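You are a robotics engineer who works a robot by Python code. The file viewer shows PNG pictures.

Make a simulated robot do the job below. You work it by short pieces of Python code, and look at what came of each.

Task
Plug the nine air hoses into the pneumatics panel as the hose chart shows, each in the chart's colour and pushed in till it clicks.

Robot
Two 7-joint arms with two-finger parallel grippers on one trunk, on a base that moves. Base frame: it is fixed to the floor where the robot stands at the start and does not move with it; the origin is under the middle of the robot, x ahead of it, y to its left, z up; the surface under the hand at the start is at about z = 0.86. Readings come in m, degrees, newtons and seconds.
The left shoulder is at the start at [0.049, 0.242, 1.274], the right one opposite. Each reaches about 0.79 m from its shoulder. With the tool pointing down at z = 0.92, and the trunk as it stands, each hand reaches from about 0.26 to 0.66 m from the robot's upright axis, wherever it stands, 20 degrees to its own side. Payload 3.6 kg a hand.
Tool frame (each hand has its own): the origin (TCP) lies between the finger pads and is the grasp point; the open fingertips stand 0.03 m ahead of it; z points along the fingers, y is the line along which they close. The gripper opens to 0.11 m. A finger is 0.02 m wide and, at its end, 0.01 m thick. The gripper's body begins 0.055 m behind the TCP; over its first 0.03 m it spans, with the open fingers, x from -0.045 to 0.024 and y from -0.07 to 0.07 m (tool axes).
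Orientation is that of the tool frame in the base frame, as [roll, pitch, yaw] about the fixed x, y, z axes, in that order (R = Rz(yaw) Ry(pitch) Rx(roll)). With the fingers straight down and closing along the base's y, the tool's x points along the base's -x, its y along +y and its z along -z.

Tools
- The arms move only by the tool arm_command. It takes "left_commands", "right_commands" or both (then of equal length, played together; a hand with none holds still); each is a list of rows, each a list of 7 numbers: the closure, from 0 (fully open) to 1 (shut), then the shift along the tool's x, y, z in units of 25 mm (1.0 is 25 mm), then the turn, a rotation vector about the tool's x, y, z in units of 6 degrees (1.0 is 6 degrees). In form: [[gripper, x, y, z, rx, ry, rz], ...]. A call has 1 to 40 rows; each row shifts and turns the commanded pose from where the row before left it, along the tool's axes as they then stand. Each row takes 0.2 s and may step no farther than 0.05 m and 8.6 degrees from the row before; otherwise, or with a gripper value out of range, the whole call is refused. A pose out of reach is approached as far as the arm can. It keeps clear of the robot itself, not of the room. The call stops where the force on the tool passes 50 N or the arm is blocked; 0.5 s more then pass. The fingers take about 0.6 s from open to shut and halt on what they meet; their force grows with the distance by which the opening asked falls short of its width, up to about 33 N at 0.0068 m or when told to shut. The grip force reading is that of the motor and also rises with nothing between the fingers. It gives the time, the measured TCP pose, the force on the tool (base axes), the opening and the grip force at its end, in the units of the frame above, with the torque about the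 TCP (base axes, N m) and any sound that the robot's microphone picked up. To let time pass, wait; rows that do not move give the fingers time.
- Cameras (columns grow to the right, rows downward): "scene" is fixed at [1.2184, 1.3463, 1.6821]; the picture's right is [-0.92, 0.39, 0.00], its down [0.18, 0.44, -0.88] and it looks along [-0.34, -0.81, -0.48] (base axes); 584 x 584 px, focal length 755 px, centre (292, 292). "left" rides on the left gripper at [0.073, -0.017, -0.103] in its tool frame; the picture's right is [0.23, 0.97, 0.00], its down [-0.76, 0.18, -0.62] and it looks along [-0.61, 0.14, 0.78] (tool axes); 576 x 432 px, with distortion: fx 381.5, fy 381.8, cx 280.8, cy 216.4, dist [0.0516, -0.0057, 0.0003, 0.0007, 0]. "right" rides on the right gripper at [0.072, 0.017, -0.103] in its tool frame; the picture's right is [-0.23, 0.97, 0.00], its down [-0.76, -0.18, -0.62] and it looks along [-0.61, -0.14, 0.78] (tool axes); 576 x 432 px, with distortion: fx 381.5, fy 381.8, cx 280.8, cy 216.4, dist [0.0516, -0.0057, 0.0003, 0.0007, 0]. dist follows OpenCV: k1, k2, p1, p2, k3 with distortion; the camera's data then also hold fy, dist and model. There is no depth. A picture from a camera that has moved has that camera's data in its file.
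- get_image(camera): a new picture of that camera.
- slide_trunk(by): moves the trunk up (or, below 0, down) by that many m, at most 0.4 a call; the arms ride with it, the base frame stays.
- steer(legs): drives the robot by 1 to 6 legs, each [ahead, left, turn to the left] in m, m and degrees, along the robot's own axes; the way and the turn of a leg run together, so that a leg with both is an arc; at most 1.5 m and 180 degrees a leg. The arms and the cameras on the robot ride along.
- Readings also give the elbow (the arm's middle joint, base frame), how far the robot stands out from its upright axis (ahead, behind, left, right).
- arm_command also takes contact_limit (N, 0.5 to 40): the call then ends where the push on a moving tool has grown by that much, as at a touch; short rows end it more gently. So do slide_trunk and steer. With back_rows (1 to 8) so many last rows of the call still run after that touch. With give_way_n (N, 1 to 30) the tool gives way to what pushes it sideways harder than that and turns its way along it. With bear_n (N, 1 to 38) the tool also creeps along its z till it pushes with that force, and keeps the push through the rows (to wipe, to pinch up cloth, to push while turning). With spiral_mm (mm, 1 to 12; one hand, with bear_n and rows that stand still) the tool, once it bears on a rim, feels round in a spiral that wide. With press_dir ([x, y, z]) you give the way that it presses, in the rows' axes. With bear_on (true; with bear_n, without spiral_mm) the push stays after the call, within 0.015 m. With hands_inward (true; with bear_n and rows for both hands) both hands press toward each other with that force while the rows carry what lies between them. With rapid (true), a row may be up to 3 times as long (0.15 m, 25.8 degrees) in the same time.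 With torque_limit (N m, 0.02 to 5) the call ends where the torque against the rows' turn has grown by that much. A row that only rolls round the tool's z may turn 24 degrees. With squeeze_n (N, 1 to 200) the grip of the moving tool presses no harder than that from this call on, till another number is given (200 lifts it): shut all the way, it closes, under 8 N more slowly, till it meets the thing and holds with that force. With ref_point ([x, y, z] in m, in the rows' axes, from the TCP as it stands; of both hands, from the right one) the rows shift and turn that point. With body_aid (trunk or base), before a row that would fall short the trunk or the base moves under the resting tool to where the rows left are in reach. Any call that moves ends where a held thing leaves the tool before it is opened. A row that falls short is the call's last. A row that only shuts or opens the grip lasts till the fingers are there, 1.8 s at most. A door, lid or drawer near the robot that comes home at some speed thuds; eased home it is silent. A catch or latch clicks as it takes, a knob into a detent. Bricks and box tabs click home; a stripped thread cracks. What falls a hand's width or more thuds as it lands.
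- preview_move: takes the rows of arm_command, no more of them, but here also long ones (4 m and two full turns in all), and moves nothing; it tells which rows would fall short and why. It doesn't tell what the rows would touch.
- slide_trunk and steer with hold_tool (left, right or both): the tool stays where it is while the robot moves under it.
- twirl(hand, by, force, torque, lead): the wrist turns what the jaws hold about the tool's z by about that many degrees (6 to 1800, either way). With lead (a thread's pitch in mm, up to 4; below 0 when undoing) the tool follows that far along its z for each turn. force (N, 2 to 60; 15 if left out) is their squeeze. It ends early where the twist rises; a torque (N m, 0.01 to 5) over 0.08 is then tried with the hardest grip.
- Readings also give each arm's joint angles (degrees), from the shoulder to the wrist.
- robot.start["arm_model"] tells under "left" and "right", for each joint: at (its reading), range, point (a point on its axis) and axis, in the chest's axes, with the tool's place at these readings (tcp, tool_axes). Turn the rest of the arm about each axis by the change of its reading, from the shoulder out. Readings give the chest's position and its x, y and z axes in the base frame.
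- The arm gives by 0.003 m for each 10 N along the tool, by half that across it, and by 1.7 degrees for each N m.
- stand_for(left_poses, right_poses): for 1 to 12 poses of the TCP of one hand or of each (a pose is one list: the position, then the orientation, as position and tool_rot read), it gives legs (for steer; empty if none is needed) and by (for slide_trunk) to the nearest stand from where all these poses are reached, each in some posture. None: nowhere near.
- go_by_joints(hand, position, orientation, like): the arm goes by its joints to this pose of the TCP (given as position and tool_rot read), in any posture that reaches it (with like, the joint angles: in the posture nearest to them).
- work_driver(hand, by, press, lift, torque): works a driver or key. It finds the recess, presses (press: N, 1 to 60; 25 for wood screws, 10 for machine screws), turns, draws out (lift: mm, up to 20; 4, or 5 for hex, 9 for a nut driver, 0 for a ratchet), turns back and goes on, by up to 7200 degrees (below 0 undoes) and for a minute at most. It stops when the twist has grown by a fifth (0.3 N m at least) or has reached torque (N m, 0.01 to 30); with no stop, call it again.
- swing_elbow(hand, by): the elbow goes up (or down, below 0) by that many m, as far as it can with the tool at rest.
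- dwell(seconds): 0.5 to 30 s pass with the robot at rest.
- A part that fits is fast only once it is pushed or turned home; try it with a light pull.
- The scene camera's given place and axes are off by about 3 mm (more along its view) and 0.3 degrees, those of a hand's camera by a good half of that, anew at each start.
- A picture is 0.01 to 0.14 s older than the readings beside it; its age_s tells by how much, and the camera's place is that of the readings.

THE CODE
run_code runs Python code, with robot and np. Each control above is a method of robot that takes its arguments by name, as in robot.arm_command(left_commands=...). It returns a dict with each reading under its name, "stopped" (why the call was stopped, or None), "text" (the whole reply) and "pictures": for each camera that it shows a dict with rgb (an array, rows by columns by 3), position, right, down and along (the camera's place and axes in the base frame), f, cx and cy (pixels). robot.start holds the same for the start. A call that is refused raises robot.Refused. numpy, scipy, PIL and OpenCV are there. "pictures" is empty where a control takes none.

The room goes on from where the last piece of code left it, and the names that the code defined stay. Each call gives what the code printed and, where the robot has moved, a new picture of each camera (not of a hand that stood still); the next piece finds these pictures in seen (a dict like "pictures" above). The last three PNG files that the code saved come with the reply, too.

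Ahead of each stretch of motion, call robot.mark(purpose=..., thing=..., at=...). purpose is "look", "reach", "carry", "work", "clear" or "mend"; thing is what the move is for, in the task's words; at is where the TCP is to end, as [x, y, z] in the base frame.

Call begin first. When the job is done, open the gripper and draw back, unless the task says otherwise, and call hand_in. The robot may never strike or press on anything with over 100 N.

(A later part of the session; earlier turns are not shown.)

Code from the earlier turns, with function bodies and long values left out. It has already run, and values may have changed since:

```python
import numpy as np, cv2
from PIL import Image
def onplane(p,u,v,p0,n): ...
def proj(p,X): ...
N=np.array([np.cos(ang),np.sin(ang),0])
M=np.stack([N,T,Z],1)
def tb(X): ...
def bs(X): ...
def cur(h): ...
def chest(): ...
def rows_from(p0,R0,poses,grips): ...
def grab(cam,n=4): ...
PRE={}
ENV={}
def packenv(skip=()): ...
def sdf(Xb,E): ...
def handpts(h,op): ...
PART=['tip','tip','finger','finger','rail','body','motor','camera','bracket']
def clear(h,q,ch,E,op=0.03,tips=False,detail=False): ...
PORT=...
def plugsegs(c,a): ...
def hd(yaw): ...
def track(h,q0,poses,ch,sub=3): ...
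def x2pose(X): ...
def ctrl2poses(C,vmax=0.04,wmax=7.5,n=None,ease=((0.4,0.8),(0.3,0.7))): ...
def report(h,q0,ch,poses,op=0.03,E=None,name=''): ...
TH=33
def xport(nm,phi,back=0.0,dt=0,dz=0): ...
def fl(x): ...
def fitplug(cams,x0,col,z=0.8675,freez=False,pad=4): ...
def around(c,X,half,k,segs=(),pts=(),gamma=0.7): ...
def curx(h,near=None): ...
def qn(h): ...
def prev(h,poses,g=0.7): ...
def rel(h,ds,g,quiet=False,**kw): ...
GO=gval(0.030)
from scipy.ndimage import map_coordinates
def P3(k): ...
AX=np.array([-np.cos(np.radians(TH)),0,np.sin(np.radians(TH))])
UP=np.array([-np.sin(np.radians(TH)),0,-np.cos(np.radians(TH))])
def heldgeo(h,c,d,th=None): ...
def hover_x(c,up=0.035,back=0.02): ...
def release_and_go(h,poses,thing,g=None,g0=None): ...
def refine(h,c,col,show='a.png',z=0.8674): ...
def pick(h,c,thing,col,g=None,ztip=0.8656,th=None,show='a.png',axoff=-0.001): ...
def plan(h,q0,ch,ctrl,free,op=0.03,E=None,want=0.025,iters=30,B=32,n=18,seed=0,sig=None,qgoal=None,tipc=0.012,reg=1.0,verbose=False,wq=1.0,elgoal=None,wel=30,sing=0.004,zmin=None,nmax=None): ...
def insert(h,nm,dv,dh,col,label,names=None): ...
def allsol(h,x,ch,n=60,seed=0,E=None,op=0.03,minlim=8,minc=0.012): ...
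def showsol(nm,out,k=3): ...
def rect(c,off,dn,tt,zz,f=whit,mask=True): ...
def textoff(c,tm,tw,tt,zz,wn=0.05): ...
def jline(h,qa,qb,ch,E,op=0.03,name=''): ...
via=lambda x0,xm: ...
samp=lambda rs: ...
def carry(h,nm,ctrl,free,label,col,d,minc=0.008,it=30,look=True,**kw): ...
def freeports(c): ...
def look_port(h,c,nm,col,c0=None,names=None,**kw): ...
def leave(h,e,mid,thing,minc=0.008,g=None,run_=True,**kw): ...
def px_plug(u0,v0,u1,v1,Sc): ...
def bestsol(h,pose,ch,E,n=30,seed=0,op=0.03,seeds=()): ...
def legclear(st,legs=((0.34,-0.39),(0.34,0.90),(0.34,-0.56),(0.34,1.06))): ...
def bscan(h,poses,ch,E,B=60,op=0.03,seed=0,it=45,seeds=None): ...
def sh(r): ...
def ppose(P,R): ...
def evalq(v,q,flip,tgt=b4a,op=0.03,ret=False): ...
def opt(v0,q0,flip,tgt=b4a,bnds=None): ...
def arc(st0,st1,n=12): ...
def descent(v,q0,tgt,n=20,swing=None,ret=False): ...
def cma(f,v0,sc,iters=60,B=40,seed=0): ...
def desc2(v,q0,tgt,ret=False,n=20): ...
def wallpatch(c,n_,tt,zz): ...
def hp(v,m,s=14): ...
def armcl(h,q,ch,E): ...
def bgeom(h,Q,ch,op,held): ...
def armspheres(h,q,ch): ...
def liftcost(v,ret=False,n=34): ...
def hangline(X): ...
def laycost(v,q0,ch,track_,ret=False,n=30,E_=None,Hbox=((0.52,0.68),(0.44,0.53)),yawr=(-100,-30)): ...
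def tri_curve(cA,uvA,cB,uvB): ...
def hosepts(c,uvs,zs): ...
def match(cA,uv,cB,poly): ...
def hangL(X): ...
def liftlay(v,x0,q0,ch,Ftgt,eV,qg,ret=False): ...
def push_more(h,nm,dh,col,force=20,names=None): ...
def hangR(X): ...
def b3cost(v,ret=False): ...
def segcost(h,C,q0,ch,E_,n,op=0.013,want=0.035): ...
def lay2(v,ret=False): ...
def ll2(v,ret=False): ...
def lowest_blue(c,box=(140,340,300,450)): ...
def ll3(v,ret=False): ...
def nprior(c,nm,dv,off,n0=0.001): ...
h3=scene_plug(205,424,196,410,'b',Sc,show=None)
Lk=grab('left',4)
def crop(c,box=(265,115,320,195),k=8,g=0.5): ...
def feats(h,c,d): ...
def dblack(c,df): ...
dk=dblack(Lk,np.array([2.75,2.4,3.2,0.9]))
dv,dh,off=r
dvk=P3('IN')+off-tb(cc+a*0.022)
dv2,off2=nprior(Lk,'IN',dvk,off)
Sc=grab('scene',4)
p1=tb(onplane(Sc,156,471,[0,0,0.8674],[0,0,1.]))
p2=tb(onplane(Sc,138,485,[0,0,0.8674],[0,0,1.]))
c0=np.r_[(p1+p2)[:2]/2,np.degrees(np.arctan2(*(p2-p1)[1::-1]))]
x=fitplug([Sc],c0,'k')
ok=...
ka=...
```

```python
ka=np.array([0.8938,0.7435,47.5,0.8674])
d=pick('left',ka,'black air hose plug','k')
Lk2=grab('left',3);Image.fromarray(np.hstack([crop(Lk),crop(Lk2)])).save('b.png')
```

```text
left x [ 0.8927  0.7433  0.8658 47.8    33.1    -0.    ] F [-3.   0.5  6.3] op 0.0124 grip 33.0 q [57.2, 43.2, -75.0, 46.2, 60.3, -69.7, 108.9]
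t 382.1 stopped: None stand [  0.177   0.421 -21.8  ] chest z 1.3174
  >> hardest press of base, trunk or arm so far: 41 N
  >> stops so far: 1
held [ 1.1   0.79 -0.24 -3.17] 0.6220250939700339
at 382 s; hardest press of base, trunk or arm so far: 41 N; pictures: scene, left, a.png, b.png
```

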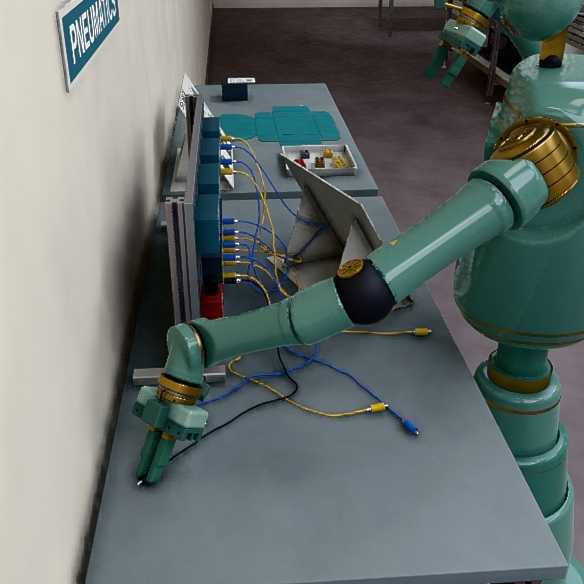

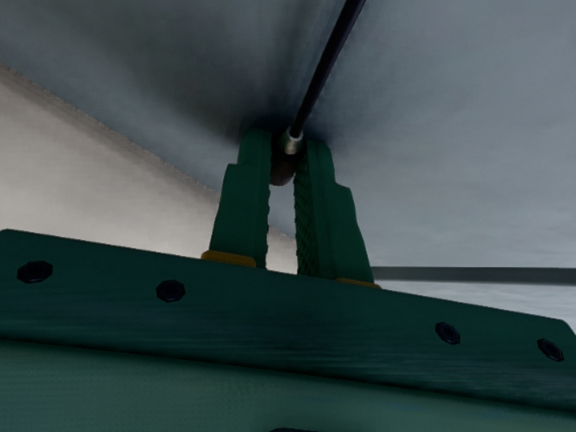

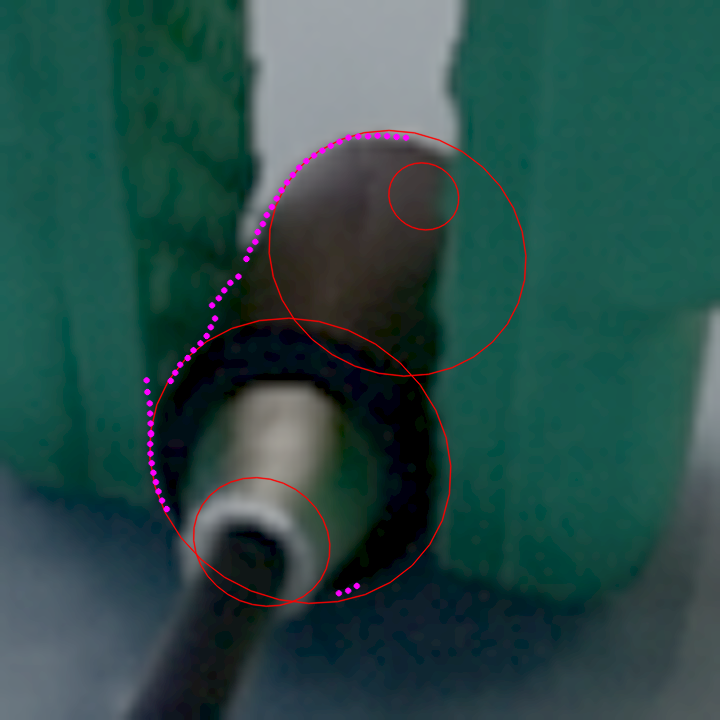

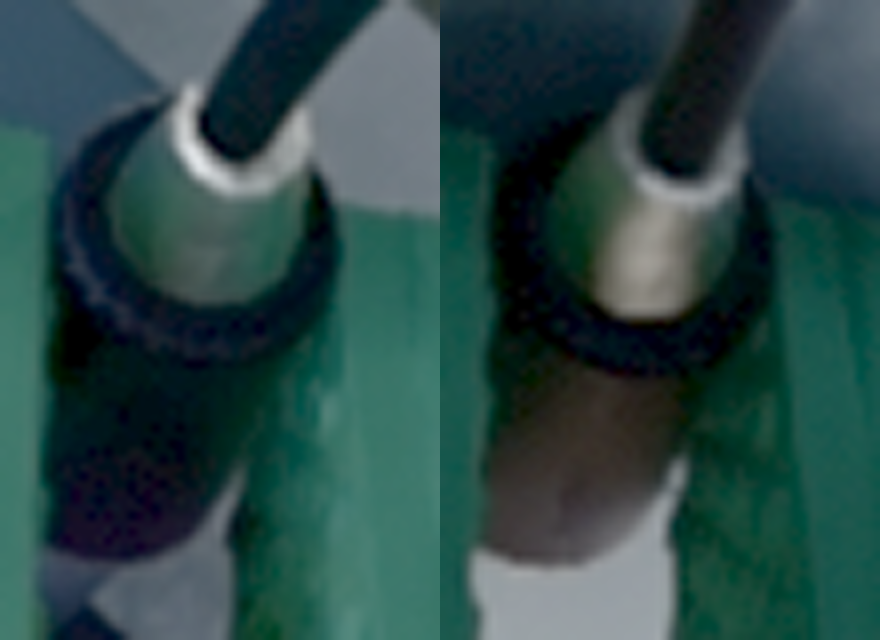

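```python
d=np.array([2.0,0.8,-0.9,-1.6])
e=xport('OUT',35,0.027,0.03,-0.002)
ctrl=[[0.882,0.73,0.905,45,33,0],[0.78,0.66,0.96,22,33,10],[0.72,0.56,0.985,5,33,25],e+[-0.008,0.04,0.015,0,0,0],e]
r=carry('left','OUT',ctrl,[1,2],'black air hose plug to AIR OUT','k',d)
Lk2=grab('left',3);Image.fromarray(np.hstack([crop(Lk),crop(Lk2)])).save('b.png')
```

```text
OUT: n=14 err=0.0000 clear=(0.0367, 'table', 'finger')@0 body=0.187 lim=25(j4) step=9 q6min=50 q=[ 46.  58. -71. 113.  36. -50. 119.] el=[0.52 0.81 1.19]
[[ 0.894  0.743  0.866 47.847 33.115 -0.013]
 [ 0.882  0.73   0.905 45.    33.     0.   ]
 [ 0.845  0.657  0.968 29.207 22.254 -5.535]
 [ 0.727  0.554  0.979  8.94  31.158 24.303]
 [ 0.727  0.484  0.976  0.    33.    35.   ]
 [ 0.735  0.444  0.961  0.    33.    35.   ]]
[]
left x [ 0.7351  0.4445  0.9601 -0.0268 32.982  35.2362] F [0.3 0.3 0. ] op 0.0124 grip 33.1 q [46.3, 58.8, -72.6, 113.0, 35.3, -49.6, 119.1]
t 385.3 stopped: None stand [  0.178   0.421 -21.8  ] chest z 1.3178
  >> hardest press of base, trunk or arm so far: 41 N
  >> stops so far: 1
{}
look failed need at least one array to concatenate
at 385 s; hardest press of base, trunk or arm so far: 41 N; pictures: scene, left, b.png
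```

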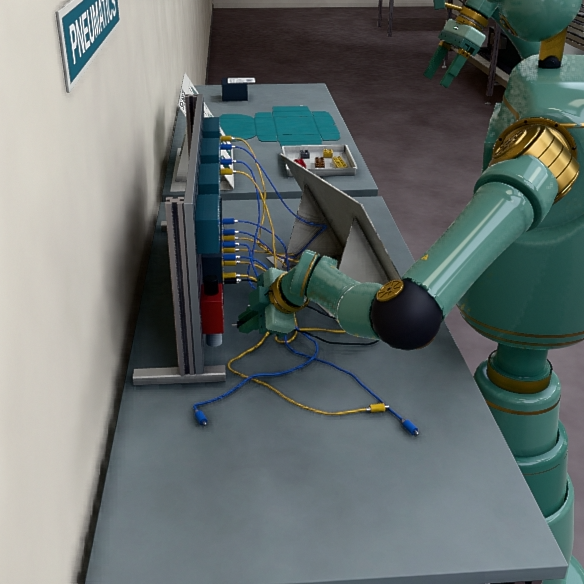

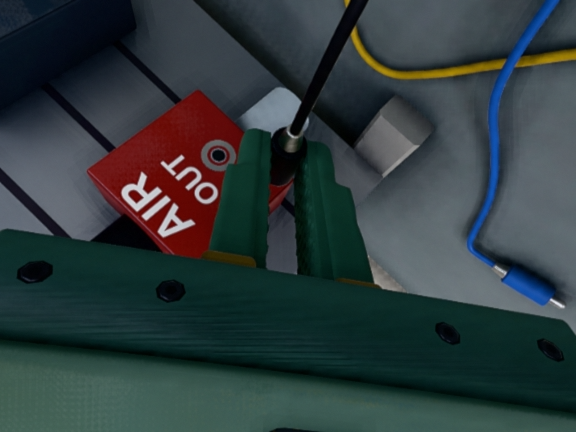

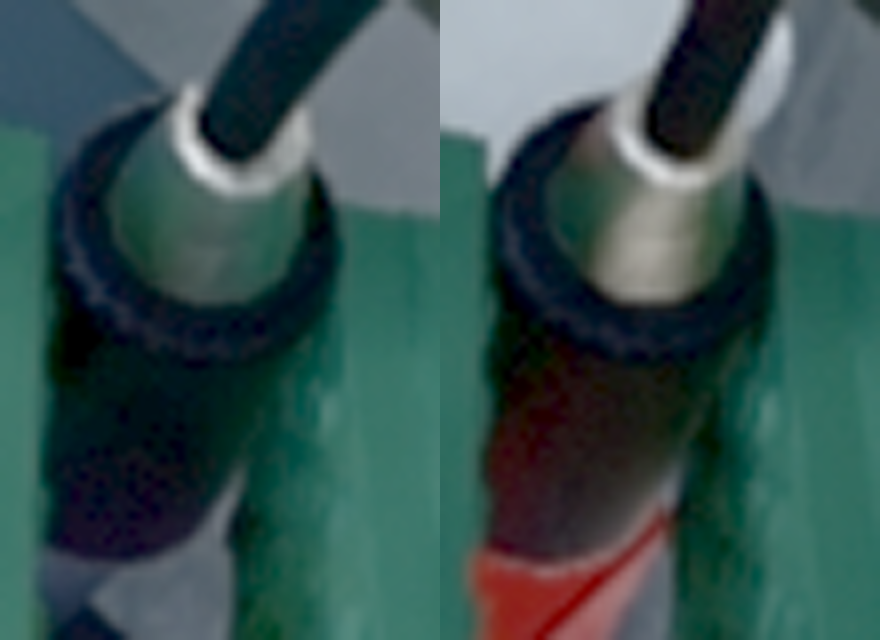

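```python
im=Lk2['rgb'].astype(float);G=cv2.GaussianBlur(im[...,1],(0,0),0.5)
def ringfit(c,P0,rs=(0.0025,0.0037,0.0046,0.0053),rng=0.004):
    G=cv2.GaussianBlur(c['rgb'][...,1].astype(float),(0,0),0.5);t=np.linspace(0,2*np.pi,48,endpoint=False);best=None
    R_=np.arange(0.0005,0.0056,0.0003)
    def sc(o):
        pts=np.array([P0+[0,o[0]+r*np.cos(a),o[1]+r*np.sin(a)] for r in R_ for a in t]);uv=proj(c,pts@M.T)
        v=map_coordinates(G,[uv[:,1],uv[:,0]],order=1).reshape(len(R_),-1);return v.var(1).mean()/v.var()
    g=np.arange(-rng,rng+1e-9,0.0005);S=[(sc((a,b)),a,b) for a in g for b in g];s,a,b=min(S)
    from scipy.optimize import minimize
    r=minimize(lambda x:sc(x*1e-3),[a*1e3,b*1e3],method='Nelder-Mead',options=dict(xatol=0.02,fatol=1e-4,initial_simplex=np.array([a*1e3,b*1e3])+np.array([[0,0],[.3,0],[0,.3]])))
    return np.r_[0,r.x*1e-3],r.fun
print(np.allclose(bs(P3('OUT')),P3('OUT')@M.T))
print('IN check',ringfit(Lk,P3('IN')))
off,s=ringfit(Lk2,P3('OUT'));print(off,s,proj(Lk2,bs(P3('OUT')+off)))
dk2=dblack(Lk2,np.array([1.9,2.2,3.2,1.3]));print(dk2)
cc,a=heldgeo('left',Lk2,dk2,None);dvk=P3('OUT')+off-tb(cc+a*0.022);print(dvk*1e3,nprior(Lk2,'OUT',dvk,off))
sgs=[[bs(P3('OUT')+off+[0,r_*np.cos(t),r_*np.sin(t)]) for t in np.linspace(0,2*np.pi,25)] for r_ in(0.0085,0.003)]
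Image.fromarray(around(Lk2,bs(P3('OUT')+off),40,9,sgs,gamma=0.6)).save('a.png')
```

```text
True
IN check (array([ 0.    , -0.0012, -0.0005]), np.float64(0.022081771241973386))
[0.     0.0008 0.0001] 0.03262729630903074 [[218.2231 155.0068]]
[ 1.4466  0.7999 -0.8988 -0.766 ]
[ 17.3545 -30.2713   3.1125] (array([ 0.0184, -0.0306,  0.0027]), array([ 0.001 ,  0.0005, -0.0003]))
at 385 s; hardest press of base, trunk or arm so far: 41 N; pictures: a.png
```

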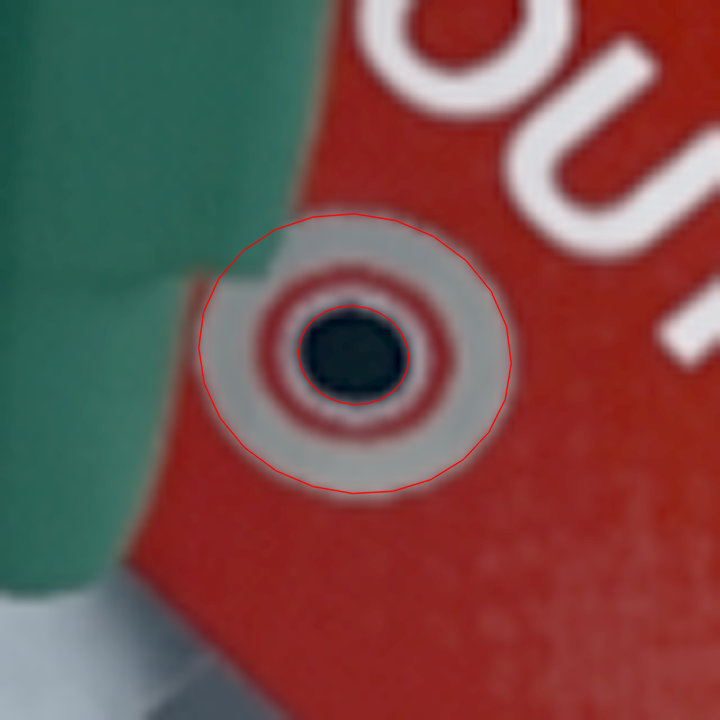

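```python
def radprof(c,P0):
    G=c['rgb'][...,1].astype(float);t=np.linspace(0,2*np.pi,72,endpoint=False);R_=np.arange(0.0005,0.0105,0.0001)
    pts=np.array([P0+[0,r*np.cos(a),r*np.sin(a)] for r in R_ for a in t]);uv=proj(c,pts@M.T)
    v=np.median(map_coordinates(G,[uv[:,1],uv[:,0]],order=3).reshape(len(R_),-1),1);g=np.gradient(v)
    def pk(lo,hi,s):
        m=(R_>lo)&(R_<hi);w=np.maximum(s*g[m]-0.5*(s*g[m]).max(),0);return (w*R_[m]).sum()/w.sum()*1e3
    return np.round([pk(0.002,0.004,1),pk(0.0035,0.005,-1),pk(0.0048,0.0065,1),pk(0.0075,0.010,-1)],2)
print(radprof(Lk,P3('IN')+[0,-0.0012,-0.0005]),radprof(Lk2,P3('OUT')+off))
```

```text
[3.07 4.11 5.45 8.56] [3.06 4.1  5.43 8.58]
at 385 s; hardest press of base, trunk or arm so far: 41 N; pictures: none, as the robot has not moved
```

```python
dv2,off2=nprior(Lk2,'OUT',dvk,off)
ok=insert('left','OUT',dv2,dk2,'k','black air hose plug into AIR OUT');print(ok)
```

```text
left x [ 0.7523  0.4134  0.9632  0.3359 32.4088 35.1225] F [-2.5  1.3 -0.4] op 0.0124 grip 32.4 q [51.2, 53.2, -74.6, 108.0, 39.0, -51.7, 118.2]
t 387.0 stopped: None stand [  0.177   0.421 -21.8  ] chest z 1.3156
  >> hardest press of base, trunk or arm so far: 41 N
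  >> stops so far: 1
left x [ 0.7589  0.4138  0.9629  0.2346 32.0638 35.225 ] F [-9.6  2.6  0.5] op 0.0124 grip 32.6 q [52.1, 52.9, -74.8, 106.4, 40.6, -50.6, 116.3]
t 388.6 stopped: None stand [  0.178   0.421 -21.8  ] chest z 1.3156
  >> hardest press of base, trunk or arm so far: 41 N
  >> stops so far: 1
{} off [0. 0. 0.] nose->port mm [-7.24 -1.17 -0.5 ] axis [ 1.    -0.009 -0.022]
False
at 389 s; hardest press of base, trunk or arm so far: 41 N; pictures: scene, left, a.png
```

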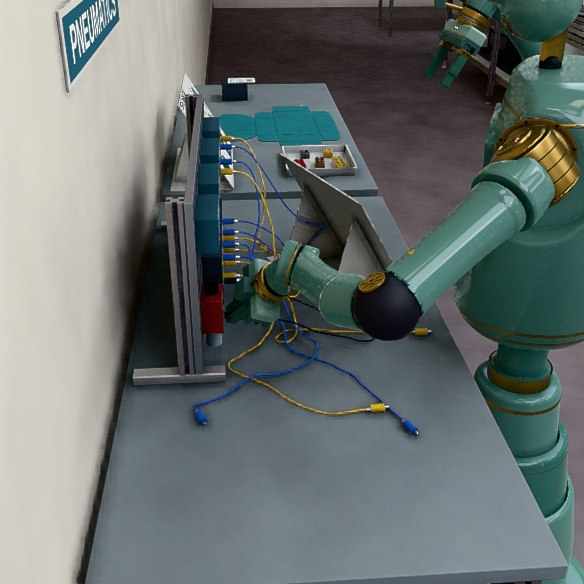

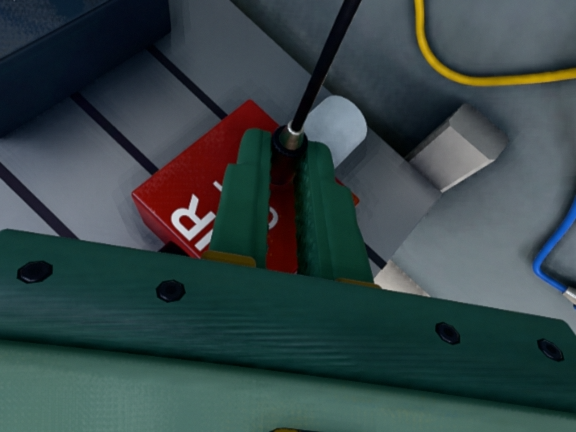

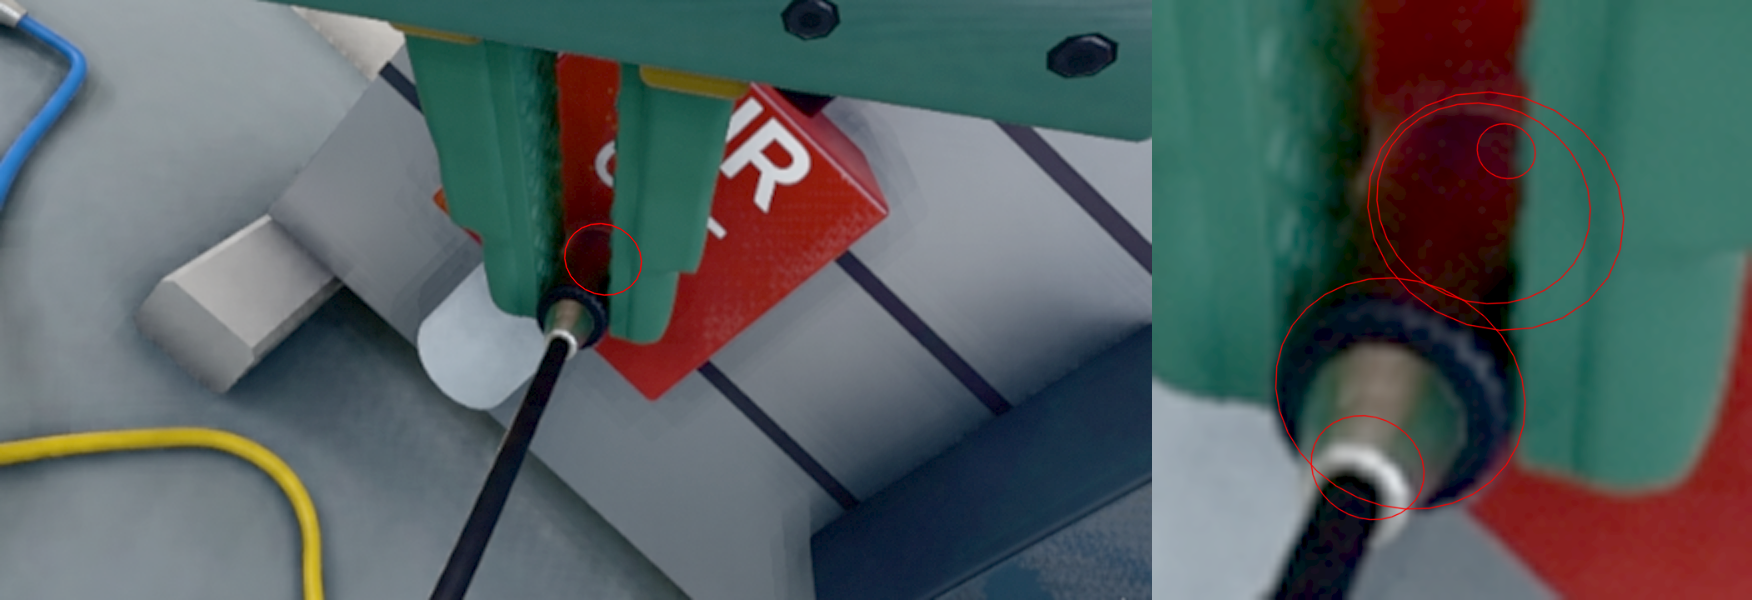

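```python
robot.mark(purpose='work',thing='black air hose plug into AIR OUT',at=fl(cur('left')[0]+N*0.002))
ok=push_more('left','OUT',dk2,'k',20);print(ok)
```

```text
left x [ 0.7626  0.4139  0.9643  0.1294 31.5285 35.1896] F [-18.8   3.4   0.6] op 0.0124 grip 32.5 q [53.0, 52.8, -75.3, 105.0, 42.6, -49.2, 114.1]
t 389.9 stopped: None stand [  0.177   0.421 -21.8  ] chest z 1.3161
  >> heard: snap
  >> hardest press of base, trunk or arm so far: 41 N
  >> stops so far: 1
left x [ 0.7632  0.4139  0.9642  0.1387 32.5226 35.3756] F [-2.1  0.8  0.9] op 0.0124 grip 32.7 q [51.9, 52.8, -74.4, 105.9, 40.4, -50.0, 115.7]
t 390.8 stopped: None stand [  0.178   0.421 -21.8  ] chest z 1.3167
  >> hardest press of base, trunk or arm so far: 41 N
  >> stops so far: 1
{} off [0. 0. 0.] nose->port mm [-10.71  -1.19   0.4 ] axis [ 1.    -0.011 -0.017]
True
at 391 s; hardest press of base, trunk or arm so far: 41 N; pictures: scene, left, a.png
```

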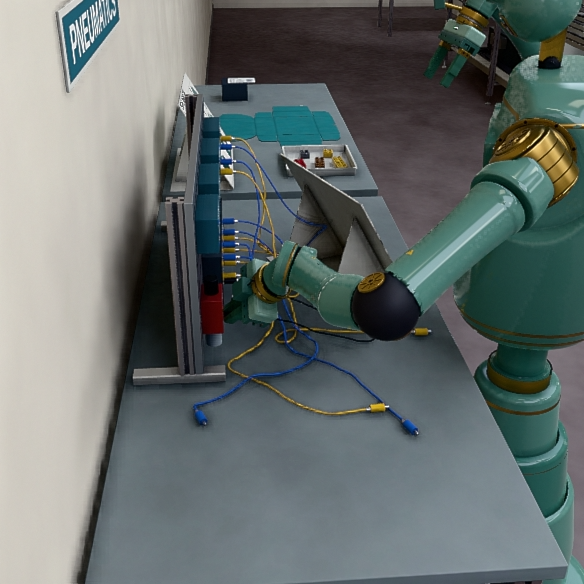

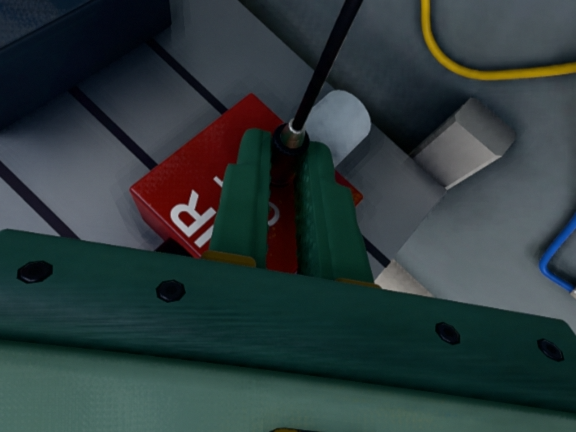

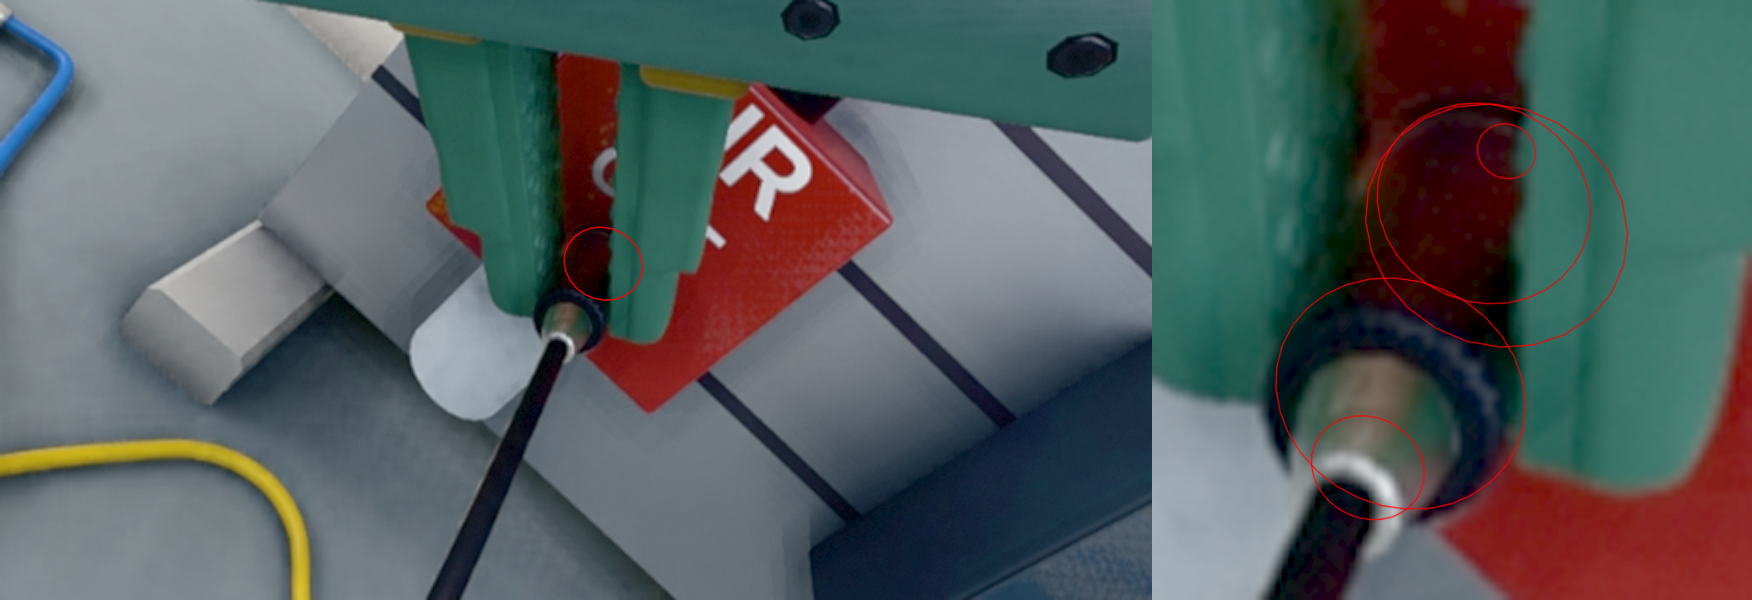

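```python
robot.mark(purpose='work',thing='black air hose plug in AIR OUT (light test pull)',at=fl(cur('left')[0]-N*0.001))
o=rel('left',[[-0.0015,0,0]]*2,1)
Sc=grab('scene',3);Image.fromarray(cv2.resize(Sc['rgb'][230:470,150:470],None,fx=4,fy=4,interpolation=cv2.INTER_CUBIC)).save('a.png')
```

```text
left x [ 0.7632  0.4139  0.9641 -0.0943 32.7525 35.3062] F [1.1 0.6 0.2] op 0.0124 grip 33.4 q [51.7, 52.8, -74.3, 106.0, 39.9, -50.1, 116.0]
t 391.2 stopped: None stand [  0.178   0.421 -21.8  ] chest z 1.3166
  >> hardest press of base, trunk or arm so far: 41 N
  >> stops so far: 1
at 391 s; hardest press of base, trunk or arm so far: 41 N; pictures: scene, a.png
```

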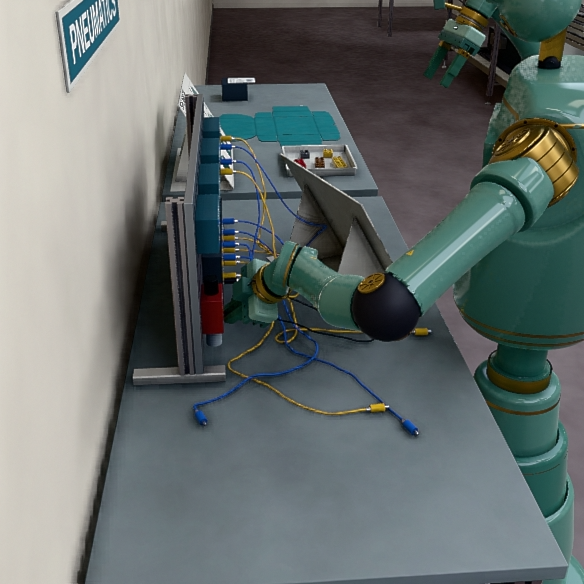

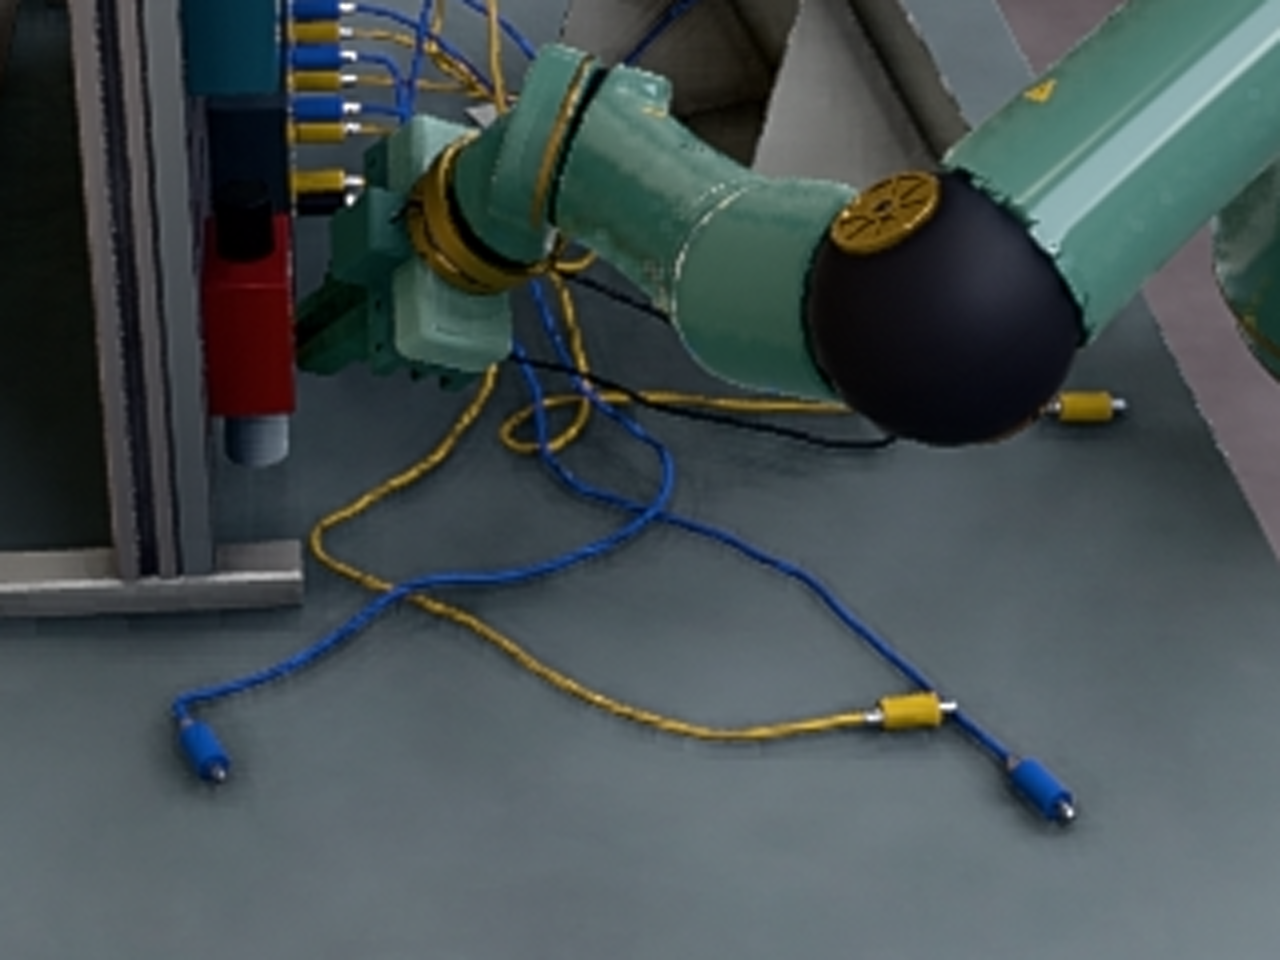

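```python
print({k:v for k,v in ENV.items() if not k.startswith('pl')} if False else list(ENV))
print(PORT)
x=fitplug([Lk2],h3[:3],'b');print(x,h3)
Image.fromarray(around(Lk2,bs([x[0],x[1],x[3]]),60,6,plugsegs(bs([x[0],x[1],x[3]]),hd(x[2])))).save('a.png')
```

```text
['table', 'wall', 'plate', 'postR', 'footR', 'postL', 'footL', 'cyls', 'valves', 'air', 'chartbase', 'chart', 'supL', 'supR', 'sign', 'tray', 'plV3B', 'plPUSHERB', 'plV4B', 'plV3A', 'plPUSHERA', 'plV4A', 'plGRIPPERB', 'plGRIPPERA', 'plV2B', 'wallsign', 'rodR', 'hosePB', 'hosePB2', 'hosePB3', 'hoseGR', 'plV2A', 'plV1B', 'plV1A', 'plIN', 'plOUT']
{'GATEA': (0.4317, 1.131), 'GATEB': (0.36669999999999997, 1.131), 'LIFTA': (0.2577, 1.131), 'LIFTB': (0.1927, 1.131), 'GRIPPERA': (0.08270000000000001, 1.131), 'GRIPPERB': (0.017699999999999997, 1.131), 'PUSHERA': (-0.0914, 1.1316), 'PUSHERB': (-0.15639999999999998, 1.1316), 'OUT': (0.41369999999999996, 0.963), 'IN': (0.2757, 0.963), 'V1A': (0.2107, 0.985), 'V1B': (0.2107, 0.941), 'V2A': (0.1457, 0.985), 'V2B': (0.1457, 0.941), 'V3A': (0.0807, 0.985), 'V3B': (0.0807, 0.941), 'V4A': (0.015699999999999985, 0.985), 'V4B': (0.015699999999999985, 0.941)}
[  0.8138   0.5953 110.0531   0.8675] [  0.8162   0.5965 108.9516   0.8674]
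at 391 s; hardest press of base, trunk or arm so far: 41 N; pictures: a.png
```

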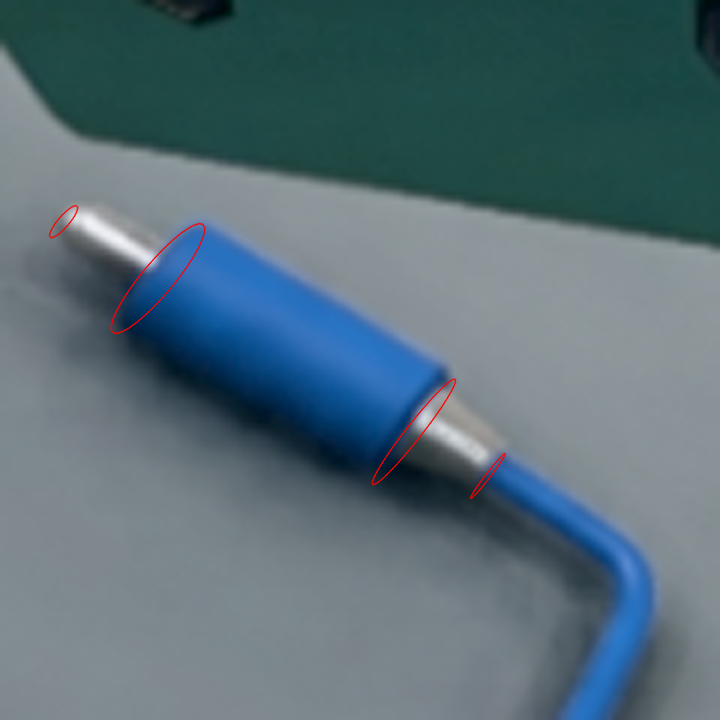

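```python
h3=np.array([0.815,0.596,110,0.8674])
def handclear(x,op=0.03,E=None,tips=False):
    p,R=x2pose(np.array(x,float));Hp,lab=handpts('left',op);m=lab>(-1 if tips else 1);E=E or packenv(skip=('table',))
    d=sdf(p+Hp[m]@R.T,E);b,i=np.unravel_index(d.argmin(),d.shape);return round(float(d.min()),3),E[0][b],PART[lab[m][i]]
print(PART,ENV['cyls'],ENV['plate'],ENV['postL'])
for yaw in(110,100,92):
    for phi in(-15,0,10,15):
        print(yaw,phi,[handclear([h3[0],h3[1],0.8656,yaw,l,phi])[0::2] for l in(0,5,10,15,20)])
print('insert')
for l in(0,5,10,15,20,33):
    print(l,[handclear([0.760,0.2577,1.131,0,l,ph],0.013,tips=True) for ph in(0,20,40)])
```

```text
['tip', 'tip', 'finger', 'finger', 'rail', 'body', 'motor', 'camera', 'bracket'] (array([0.792, 0.121, 1.149]), array([[1., 0., 0.],
       [0., 1., 0.],
       [0., 0., 1.]]), array([0.02 , 0.336, 0.031])) (array([0.8195, 0.114 , 1.048 ]), array([[1., 0., 0.],
       [0., 1., 0.],
       [0., 0., 1.]]), array([0.0075, 0.37  , 0.169 ])) (array([0.842 , 0.469 , 1.0475]), array([[1., 0., 0.],
       [0., 1., 0.],
       [0., 0., 1.]]), array([0.015 , 0.015 , 0.1695]))
110 -15 [(0.044, 'camera'), (0.037, 'camera'), (0.031, 'camera'), (0.029, 'camera'), (0.028, 'camera')]
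110 0 [(0.025, 'camera'), (0.013, 'camera'), (0.003, 'camera'), (0.004, 'camera'), (0.005, 'bracket')]
110 10 [(0.016, 'camera'), (0.004, 'camera'), (-0.007, 'camera'), (-0.013, 'camera'), (-0.013, 'bracket')]
110 15 [(0.011, 'camera'), (-0.0, 'camera'), (-0.004, 'camera'), (-0.01, 'camera'), (-0.013, 'bracket')]
100 -15 [(0.028, 'camera'), (0.018, 'camera'), (0.011, 'camera'), (0.009, 'camera'), (0.007, 'camera')]
100 0 [(0.02, 'camera'), (0.007, 'camera'), (-0.005, 'camera'), (-0.014, 'camera'), (-0.013, 'camera')]
100 10 [(0.016, 'camera'), (0.003, 'camera'), (-0.005, 'camera'), (-0.012, 'camera'), (-0.007, 'bracket')]
100 15 [(0.017, 'camera'), (0.005, 'camera'), (-0.002, 'camera'), (-0.009, 'camera'), (-0.013, 'camera')]
92 -15 [(0.019, 'camera'), (0.007, 'camera'), (-0.002, 'camera'), (-0.008, 'camera'), (-0.011, 'camera')]
92 0 [(0.018, 'camera'), (0.005, 'camera'), (-0.007, 'camera'), (-0.008, 'camera'), (-0.01, 'bracket')]
92 10 [(0.018, 'camera'), (0.005, 'camera'), (-0.002, 'camera'), (-0.005, 'camera'), (-0.007, 'camera')]
92 15 [(0.018, 'camera'), (0.005, 'camera'), (-0.003, 'camera'), (-0.004, 'camera'), (-0.007, 'camera')]
insert
0 [(0.001, 'cyls', 'finger'), (0.001, 'cyls', 'finger'), (-0.01, 'cyls', 'rail')]
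5 [(0.002, 'cyls', 'tip'), (0.002, 'cyls', 'tip'), (-0.003, 'cyls', 'rail')]
10 [(0.002, 'cyls', 'tip'), (0.002, 'cyls', 'tip'), (0.002, 'cyls', 'tip')]
15 [(0.002, 'cyls', 'tip'), (0.002, 'cyls', 'tip'), (0.002, 'cyls', 'tip')]
20 [(0.003, 'cyls', 'tip'), (0.003, 'cyls', 'tip'), (0.003, 'cyls', 'tip')]
33 [(0.004, 'cyls', 'tip'), (0.004, 'cyls', 'tip'), (0.004, 'cyls', 'tip')]
at 391 s; hardest press of base, trunk or arm so far: 41 N; pictures: none, as the robot has not moved
```

```python
ch=chest();print(PRE['left']['rng'].T)
for l,ph in((5,-3),(8,-6),(12,-10)):
    print(handclear([h3[0],h3[1],0.8656,112,l,ph]));showsol(f'h3 {l} {ph}',allsol('left',[h3[0],h3[1],0.8656,112,l,ph],ch,n=50),2)
for l,ph in((5,20),(5,28),(8,30),(12,35)):
    print(handclear([0.76,0.2577,1.131,0,l,ph],0.013));showsol(f'LIFTA {l} {ph}',allsol('left',[0.76,0.2577,1.131,0,l,ph],ch,n=50,op=0.013,minc=0.0),2)
```

```text
[[ -66.  -23. -147.    2. -164. -164. -172.]
 [ 170.  147.  147.  144.  164.  164.  172.]]
(0.019, 'postL', 'camera')
h3 5 -3
    [47, 16, 2, 44, 45, -115, 159] lim 13 c 0.019 el [0.55 0.62 1.12]
    [77, 35, -114, 44, 126, -75, 163] lim 9 c 0.019 el [0.6  0.68 1.23]
    [76, 35, -109, 44, -101, 77, -60] lim 38 c 0.019 el [0.6  0.68 1.23]
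    [49, 8, 23, 44, 128, 115, -106] lim 31 c 0.019 el [0.55 0.59 1.12]
(0.021, 'postL', 'camera')
h3 8 -6
    [72, 30, -99, 32, 121, -88, 161] lim 11 c 0.013 el [0.6  0.65 1.21]
    [65, 30, -76, 32, 104, -95, 164] lim 8 c 0.014 el [0.59 0.65 1.19]
    [55, 8, 28, 32, 121, 111, -104] lim 30 c 0.021 el [0.57 0.59 1.15]
    [55, 9, 25, 32, 124, 111, -103] lim 30 c 0.021 el [0.57 0.59 1.15]
(0.025, 'postL', 'camera')
h3 12 -10
(0.004, 'cyls', 'finger')
LIFTA 5 20
    [77, 15, -56, 69, 102, -110, 103] lim 38 c 0.004 el [0.61 0.57 1.25]
    [76, 14, -52, 69, 101, -113, 104] lim 37 c 0.004 el [0.6  0.57 1.24]
    [84, 19, -69, 69, -133, 100, -141] lim 31 c 0.004 el [0.61 0.59 1.28]
    [87, 20, -75, 69, -127, 96, -138] lim 34 c 0.004 el [0.61 0.59 1.29]
(-0.001, 'cyls', 'rail')
LIFTA 5 28
(0.002, 'cyls', 'rail')
LIFTA 8 30
    [90, 28, -84, 79, 108, -74, 96] lim 51 c 0.002 el [0.62 0.63 1.3 ]
    [70, 20, -50, 79, 95, -101, 101] lim 43 c 0.002 el [0.6  0.6  1.21]
    [80, 26, -68, 79, -129, 86, -132] lim 35 c 0.002 el [0.61 0.62 1.26]
    [80, 26, -68, 79, -129, 86, -132] lim 35 c 0.002 el [0.61 0.62 1.26]
(0.007, 'cyls', 'finger')
LIFTA 12 35
    [77, 29, -68, 86, 94, -79, 101] lim 52 c 0.007 el [0.61 0.65 1.25]
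    [68, 24, -51, 86, 89, -92, 101] lim 47 c 0.007 el [0.6  0.63 1.21]
    [81, 30, -72, 86, -126, 75, -122] lim 38 c 0.007 el [0.61 0.65 1.26]
    [107, 29, -112, 86, -94, 46, -111] lim 35 c 0.007 el [0.61 0.64 1.37]
at 391 s; hardest press of base, trunk or arm so far: 41 N; pictures: none, as the robot has not moved
```

```python
def chain(q0,ctrl,free,op=0.03,it=30,name='',**kw):
    C=plan('left',q0,chest(),ctrl,free,iters=it,op=op,**kw);poses=ctrl2poses(C);print(C.round(3))
    return report('left',q0,chest(),poses,op=op,name=name),poses
eh=np.array([0.8175,0.592,0.895,108,4,-2])
leave('left',eh,[[0.70,0.52,1.02,35,25,20],[0.76,0.62,0.99,85,10,5]],'blue',app=np.array([-0.008,0.012,0.03,-3,0,0]),run_=False,want=0.02)
q1=track('left',qn('left'),leave.poses,chest())[0][-1]
eg=np.array([0.8165,0.592,0.8656,110,4,-2]);q2=report('left',q1,chest(),ctrl2poses(np.array([eh,eg])),name='down')
eA=np.array([0.735,0.2877,1.129,0,4,15])
q3,_=chain(q2,[eg+[-0.005,0.005,0.035,0,0,0],[0.74,0.60,1.0,70,5,5],[0.68,0.45,1.10,25,5,12],eA+[-0.01,0.04,0.005,0,0,0],eA],[1,2],op=0.013,name='carry',want=0.02)
report('left',q3,chest(),ctrl2poses(np.array([eA,[0.757,0.2577,1.131,0,4,15]])),op=0.013,name='in')
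```

```text
leave: n=20 err=0.0000 clear=(0.0114, 'postL', 'camera')@19 body=0.193 lim=3(j7) step=11 q6min=51 q=[ 69.  40. -85.  52. 107. -89. 169.] el=[0.59 0.71 1.21]
[[  0.747   0.428   0.985  -0.094  32.752  35.306]
 [  0.736   0.438   0.998  -0.094  32.752  35.306]
 [  0.722   0.524   1.014  21.698   7.658  30.909]
 [  0.819   0.643   0.963  75.925  -9.058 -15.114]
 [  0.81    0.604   0.925 105.      4.     -2.   ]
 [  0.818   0.592   0.895 108.      4.     -2.   ]]
[(0, 0.0215, 'air'), (18, 0.0156, 'postL'), (19, 0.0114, 'postL')]
NOT RUN
down: n=3 err=0.0000 clear=(0.012, 'postL', 'camera')@0 body=0.255 lim=4(j7) step=3 q6min=85 q=[ 67.  37. -85.  46. 106. -85. 166.] el=[0.59 0.69 1.2 ]
[[  0.816   0.592   0.866 110.      4.     -2.   ]
 [  0.812   0.597   0.901 110.      4.     -2.   ]
 [  0.786   0.631   0.96   58.951  -9.647 -16.282]
 [  0.667   0.458   1.101  35.469   1.793  14.469]
 [  0.725   0.328   1.134   0.      4.     15.   ]
 [  0.735   0.288   1.129   0.      4.     15.   ]]
carry: n=18 err=0.0000 clear=(0.0159, 'postL', 'camera')@0 body=0.222 lim=5(j7) step=9 q6min=87 q=[  84.   23.  -70.   78.  112. -107.  109.] el=[0.62 0.61 1.28]
in: n=3 err=0.0000 clear=(0.0061, 'cyls', 'finger')@2 body=0.212 lim=38(j2) step=7 q6min=106 q=[  86.   15.  -70.   64.  111. -106.  102.] el=[0.61 0.57 1.29]
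at 391 s; hardest press of base, trunk or arm so far: 41 N; pictures: none, as the robot has not moved
```

```python
eh=np.array([0.8145,0.598,0.897,101,2,-4])
leave('left',eh,[[0.72,0.53,1.01,28,18,22],[0.79,0.63,0.97,75,2,0]],'blue',app=np.array([-0.006,0.014,0.028,-5,0,0]),run_=False,want=0.02,sig=[0.02,0.02,0.02,8,5,6])
q1=track('left',qn('left'),leave.poses,chest())[0][-1]
eg=np.array([0.8163,0.5922,0.8656,102,2,-4]);q2=report('left',q1,chest(),ctrl2poses(np.array([eh,eg])),name='down')
print(prev('left',leave.poses))
print(robot.preview_move(left_commands=rows_from(*cur('left'),leave.poses,[GO]*len(leave.poses)))['text'][:800])
```

```text
leave: n=18 err=0.0000 clear=(0.0192, 'postL', 'camera')@17 body=0.188 lim=11(j7) step=8 q6min=51 q=[ 65.  41. -76.  53. 106. -93. 161.] el=[0.58 0.72 1.2 ]
[[  0.747   0.428   0.985  -0.094  32.752  35.306]
 [  0.736   0.438   0.998  -0.094  32.752  35.306]
 [  0.724   0.53    1.01   27.076  15.193  24.416]
 [  0.801   0.636   0.966  71.843  -1.279   0.453]
 [  0.808   0.612   0.925  96.      2.     -4.   ]
 [  0.814   0.598   0.897 101.      2.     -4.   ]]
[(0, 0.0215, 'air'), (16, 0.0231, 'postL'), (17, 0.0192, 'postL')]
NOT RUN
down: n=3 err=0.0000 clear=(0.014, 'postL', 'camera')@2 body=0.252 lim=12(j7) step=4 q6min=89 q=[ 63.  37. -76.  44. 103. -89. 157.] el=[0.58 0.69 1.19]
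True
every row is in reach
at 391 s; hardest press of base, trunk or arm so far: 41 N; pictures: scene
```

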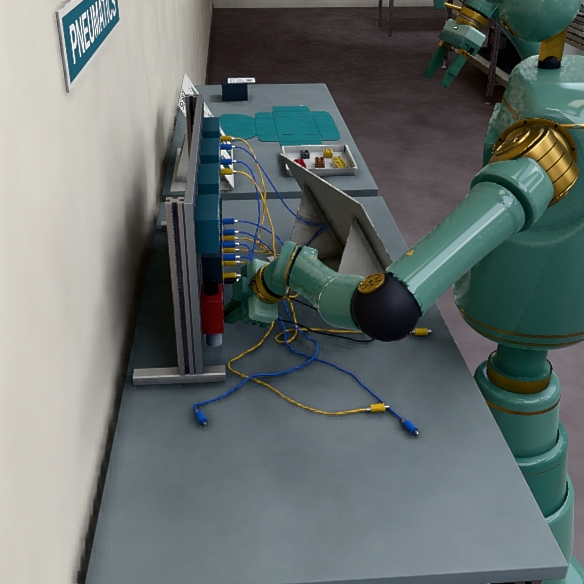

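```python
o=release_and_go('left',leave.poses,'blue air hose plug (V1A hose)')
h3=refine('left',h3,'b')
print(clear('left',qn('left'),chest(),packenv(),0.03,detail=True))
```

```text
left x [  0.8143   0.5971   0.8983 101.2468   2.0054  -4.1974] F [-0.2  1.1  1. ] op 0.0303 grip 0.0 q [65.2, 41.2, -75.2, 52.6, 105.3, -93.8, 161.4]
t 396.0 stopped: None stand [  0.178   0.421 -21.8  ] chest z 1.3165
  >> hardest press of base, trunk or arm so far: 41 N
  >> stops so far: 1
plug [  0.8118   0.5986 113.2162   0.8674] was [  0.815    0.596  110.       0.8674]
(0.0181, 'postL', 'camera')
at 396 s; hardest press of base, trunk or arm so far: 41 N; pictures: scene, left, a.png
```

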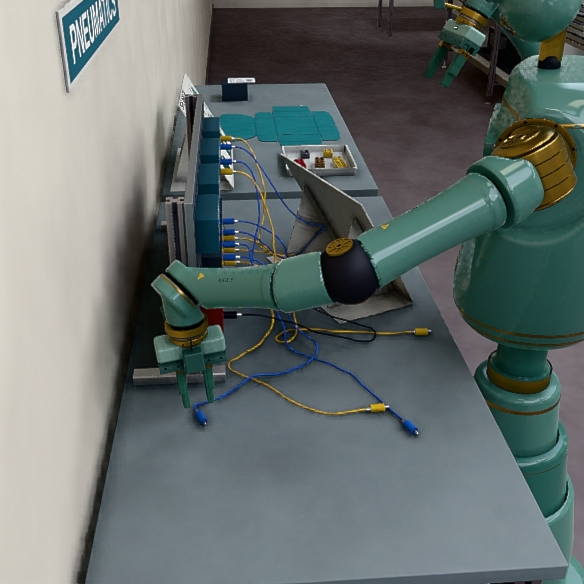

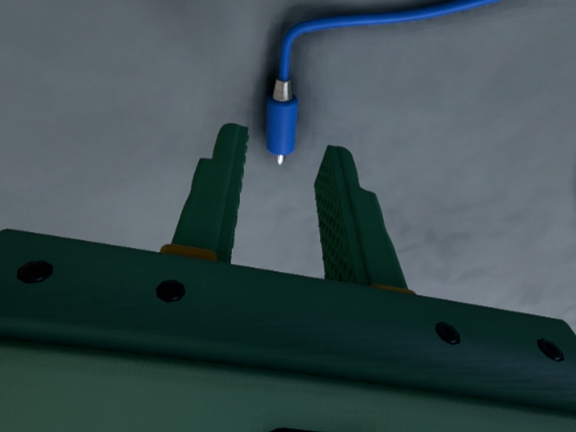

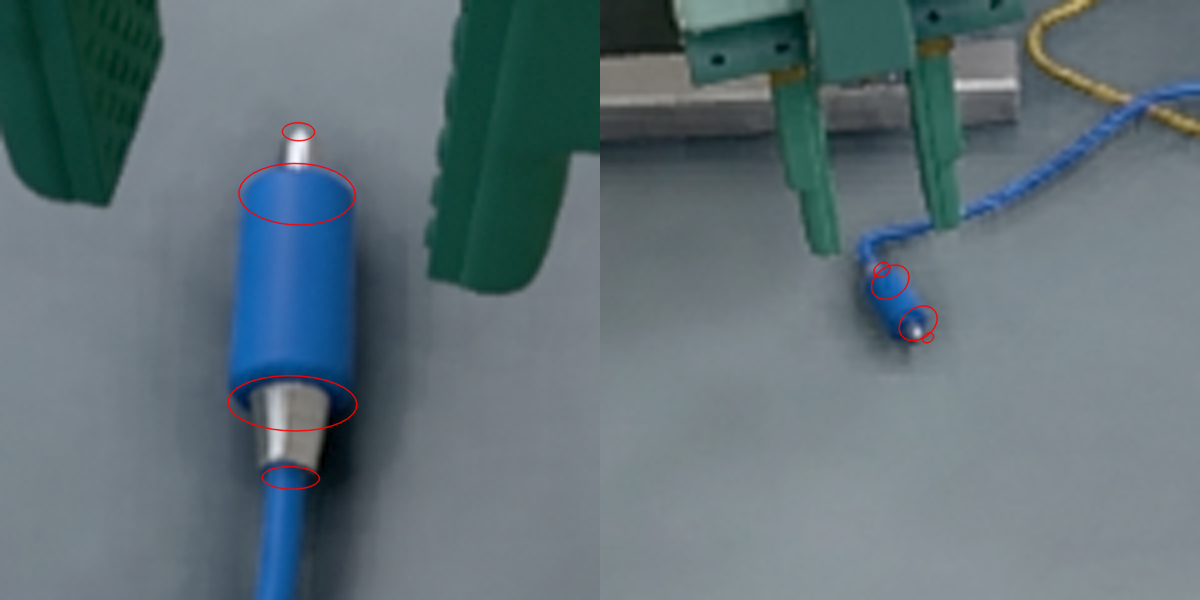

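```python
def setlean(th):
    global TH,AX,UP
    TH=th;AX=np.array([-np.cos(np.radians(th)),0,np.sin(np.radians(th))]);UP=np.array([-np.sin(np.radians(th)),0,-np.cos(np.radians(th))])
print(TH,AX,UP); setlean(33); print(TH,AX,UP)
a=np.radians(h3[2]);eg=np.array([h3[0]-0.0035*np.cos(a),h3[1]-0.0035*np.sin(a),0.8635,105,3,-2])
x=curx('left',near=105);poses=ctrl2poses(np.array([x,eg+[0,0.001,0.016,-1,0,0],eg]),vmax=0.016,ease=((0.7,),(0.25,0.6)))
report('left',qn('left'),chest(),poses,name='down')
p,R=poses[-1];Hp,lab=handpts('left',0.03);print('lowest',(p+Hp@R.T)[:,2].min(),'lowest std',(lambda pr:(pr[0]+Hp@pr[1].T)[:,2].min())(x2pose(np.array([0.8,0.6,0.8656,0,33,0]))))
```

```text
33 [-0.8387  0.      0.5446] [-0.5446  0.     -0.8387]
33 [-0.8387  0.      0.5446] [-0.5446  0.     -0.8387]
down: n=4 err=0.0000 clear=(0.0152, 'postL', 'camera')@3 body=0.256 lim=9(j7) step=3 q6min=88 q=[ 63.  38. -76.  49. 101. -88. 163.] el=[0.58 0.7  1.19]
lowest 0.8621044718365128 lowest std 0.8601536096498498
at 396 s; hardest press of base, trunk or arm so far: 41 N; pictures: none, as the robot has not moved
```

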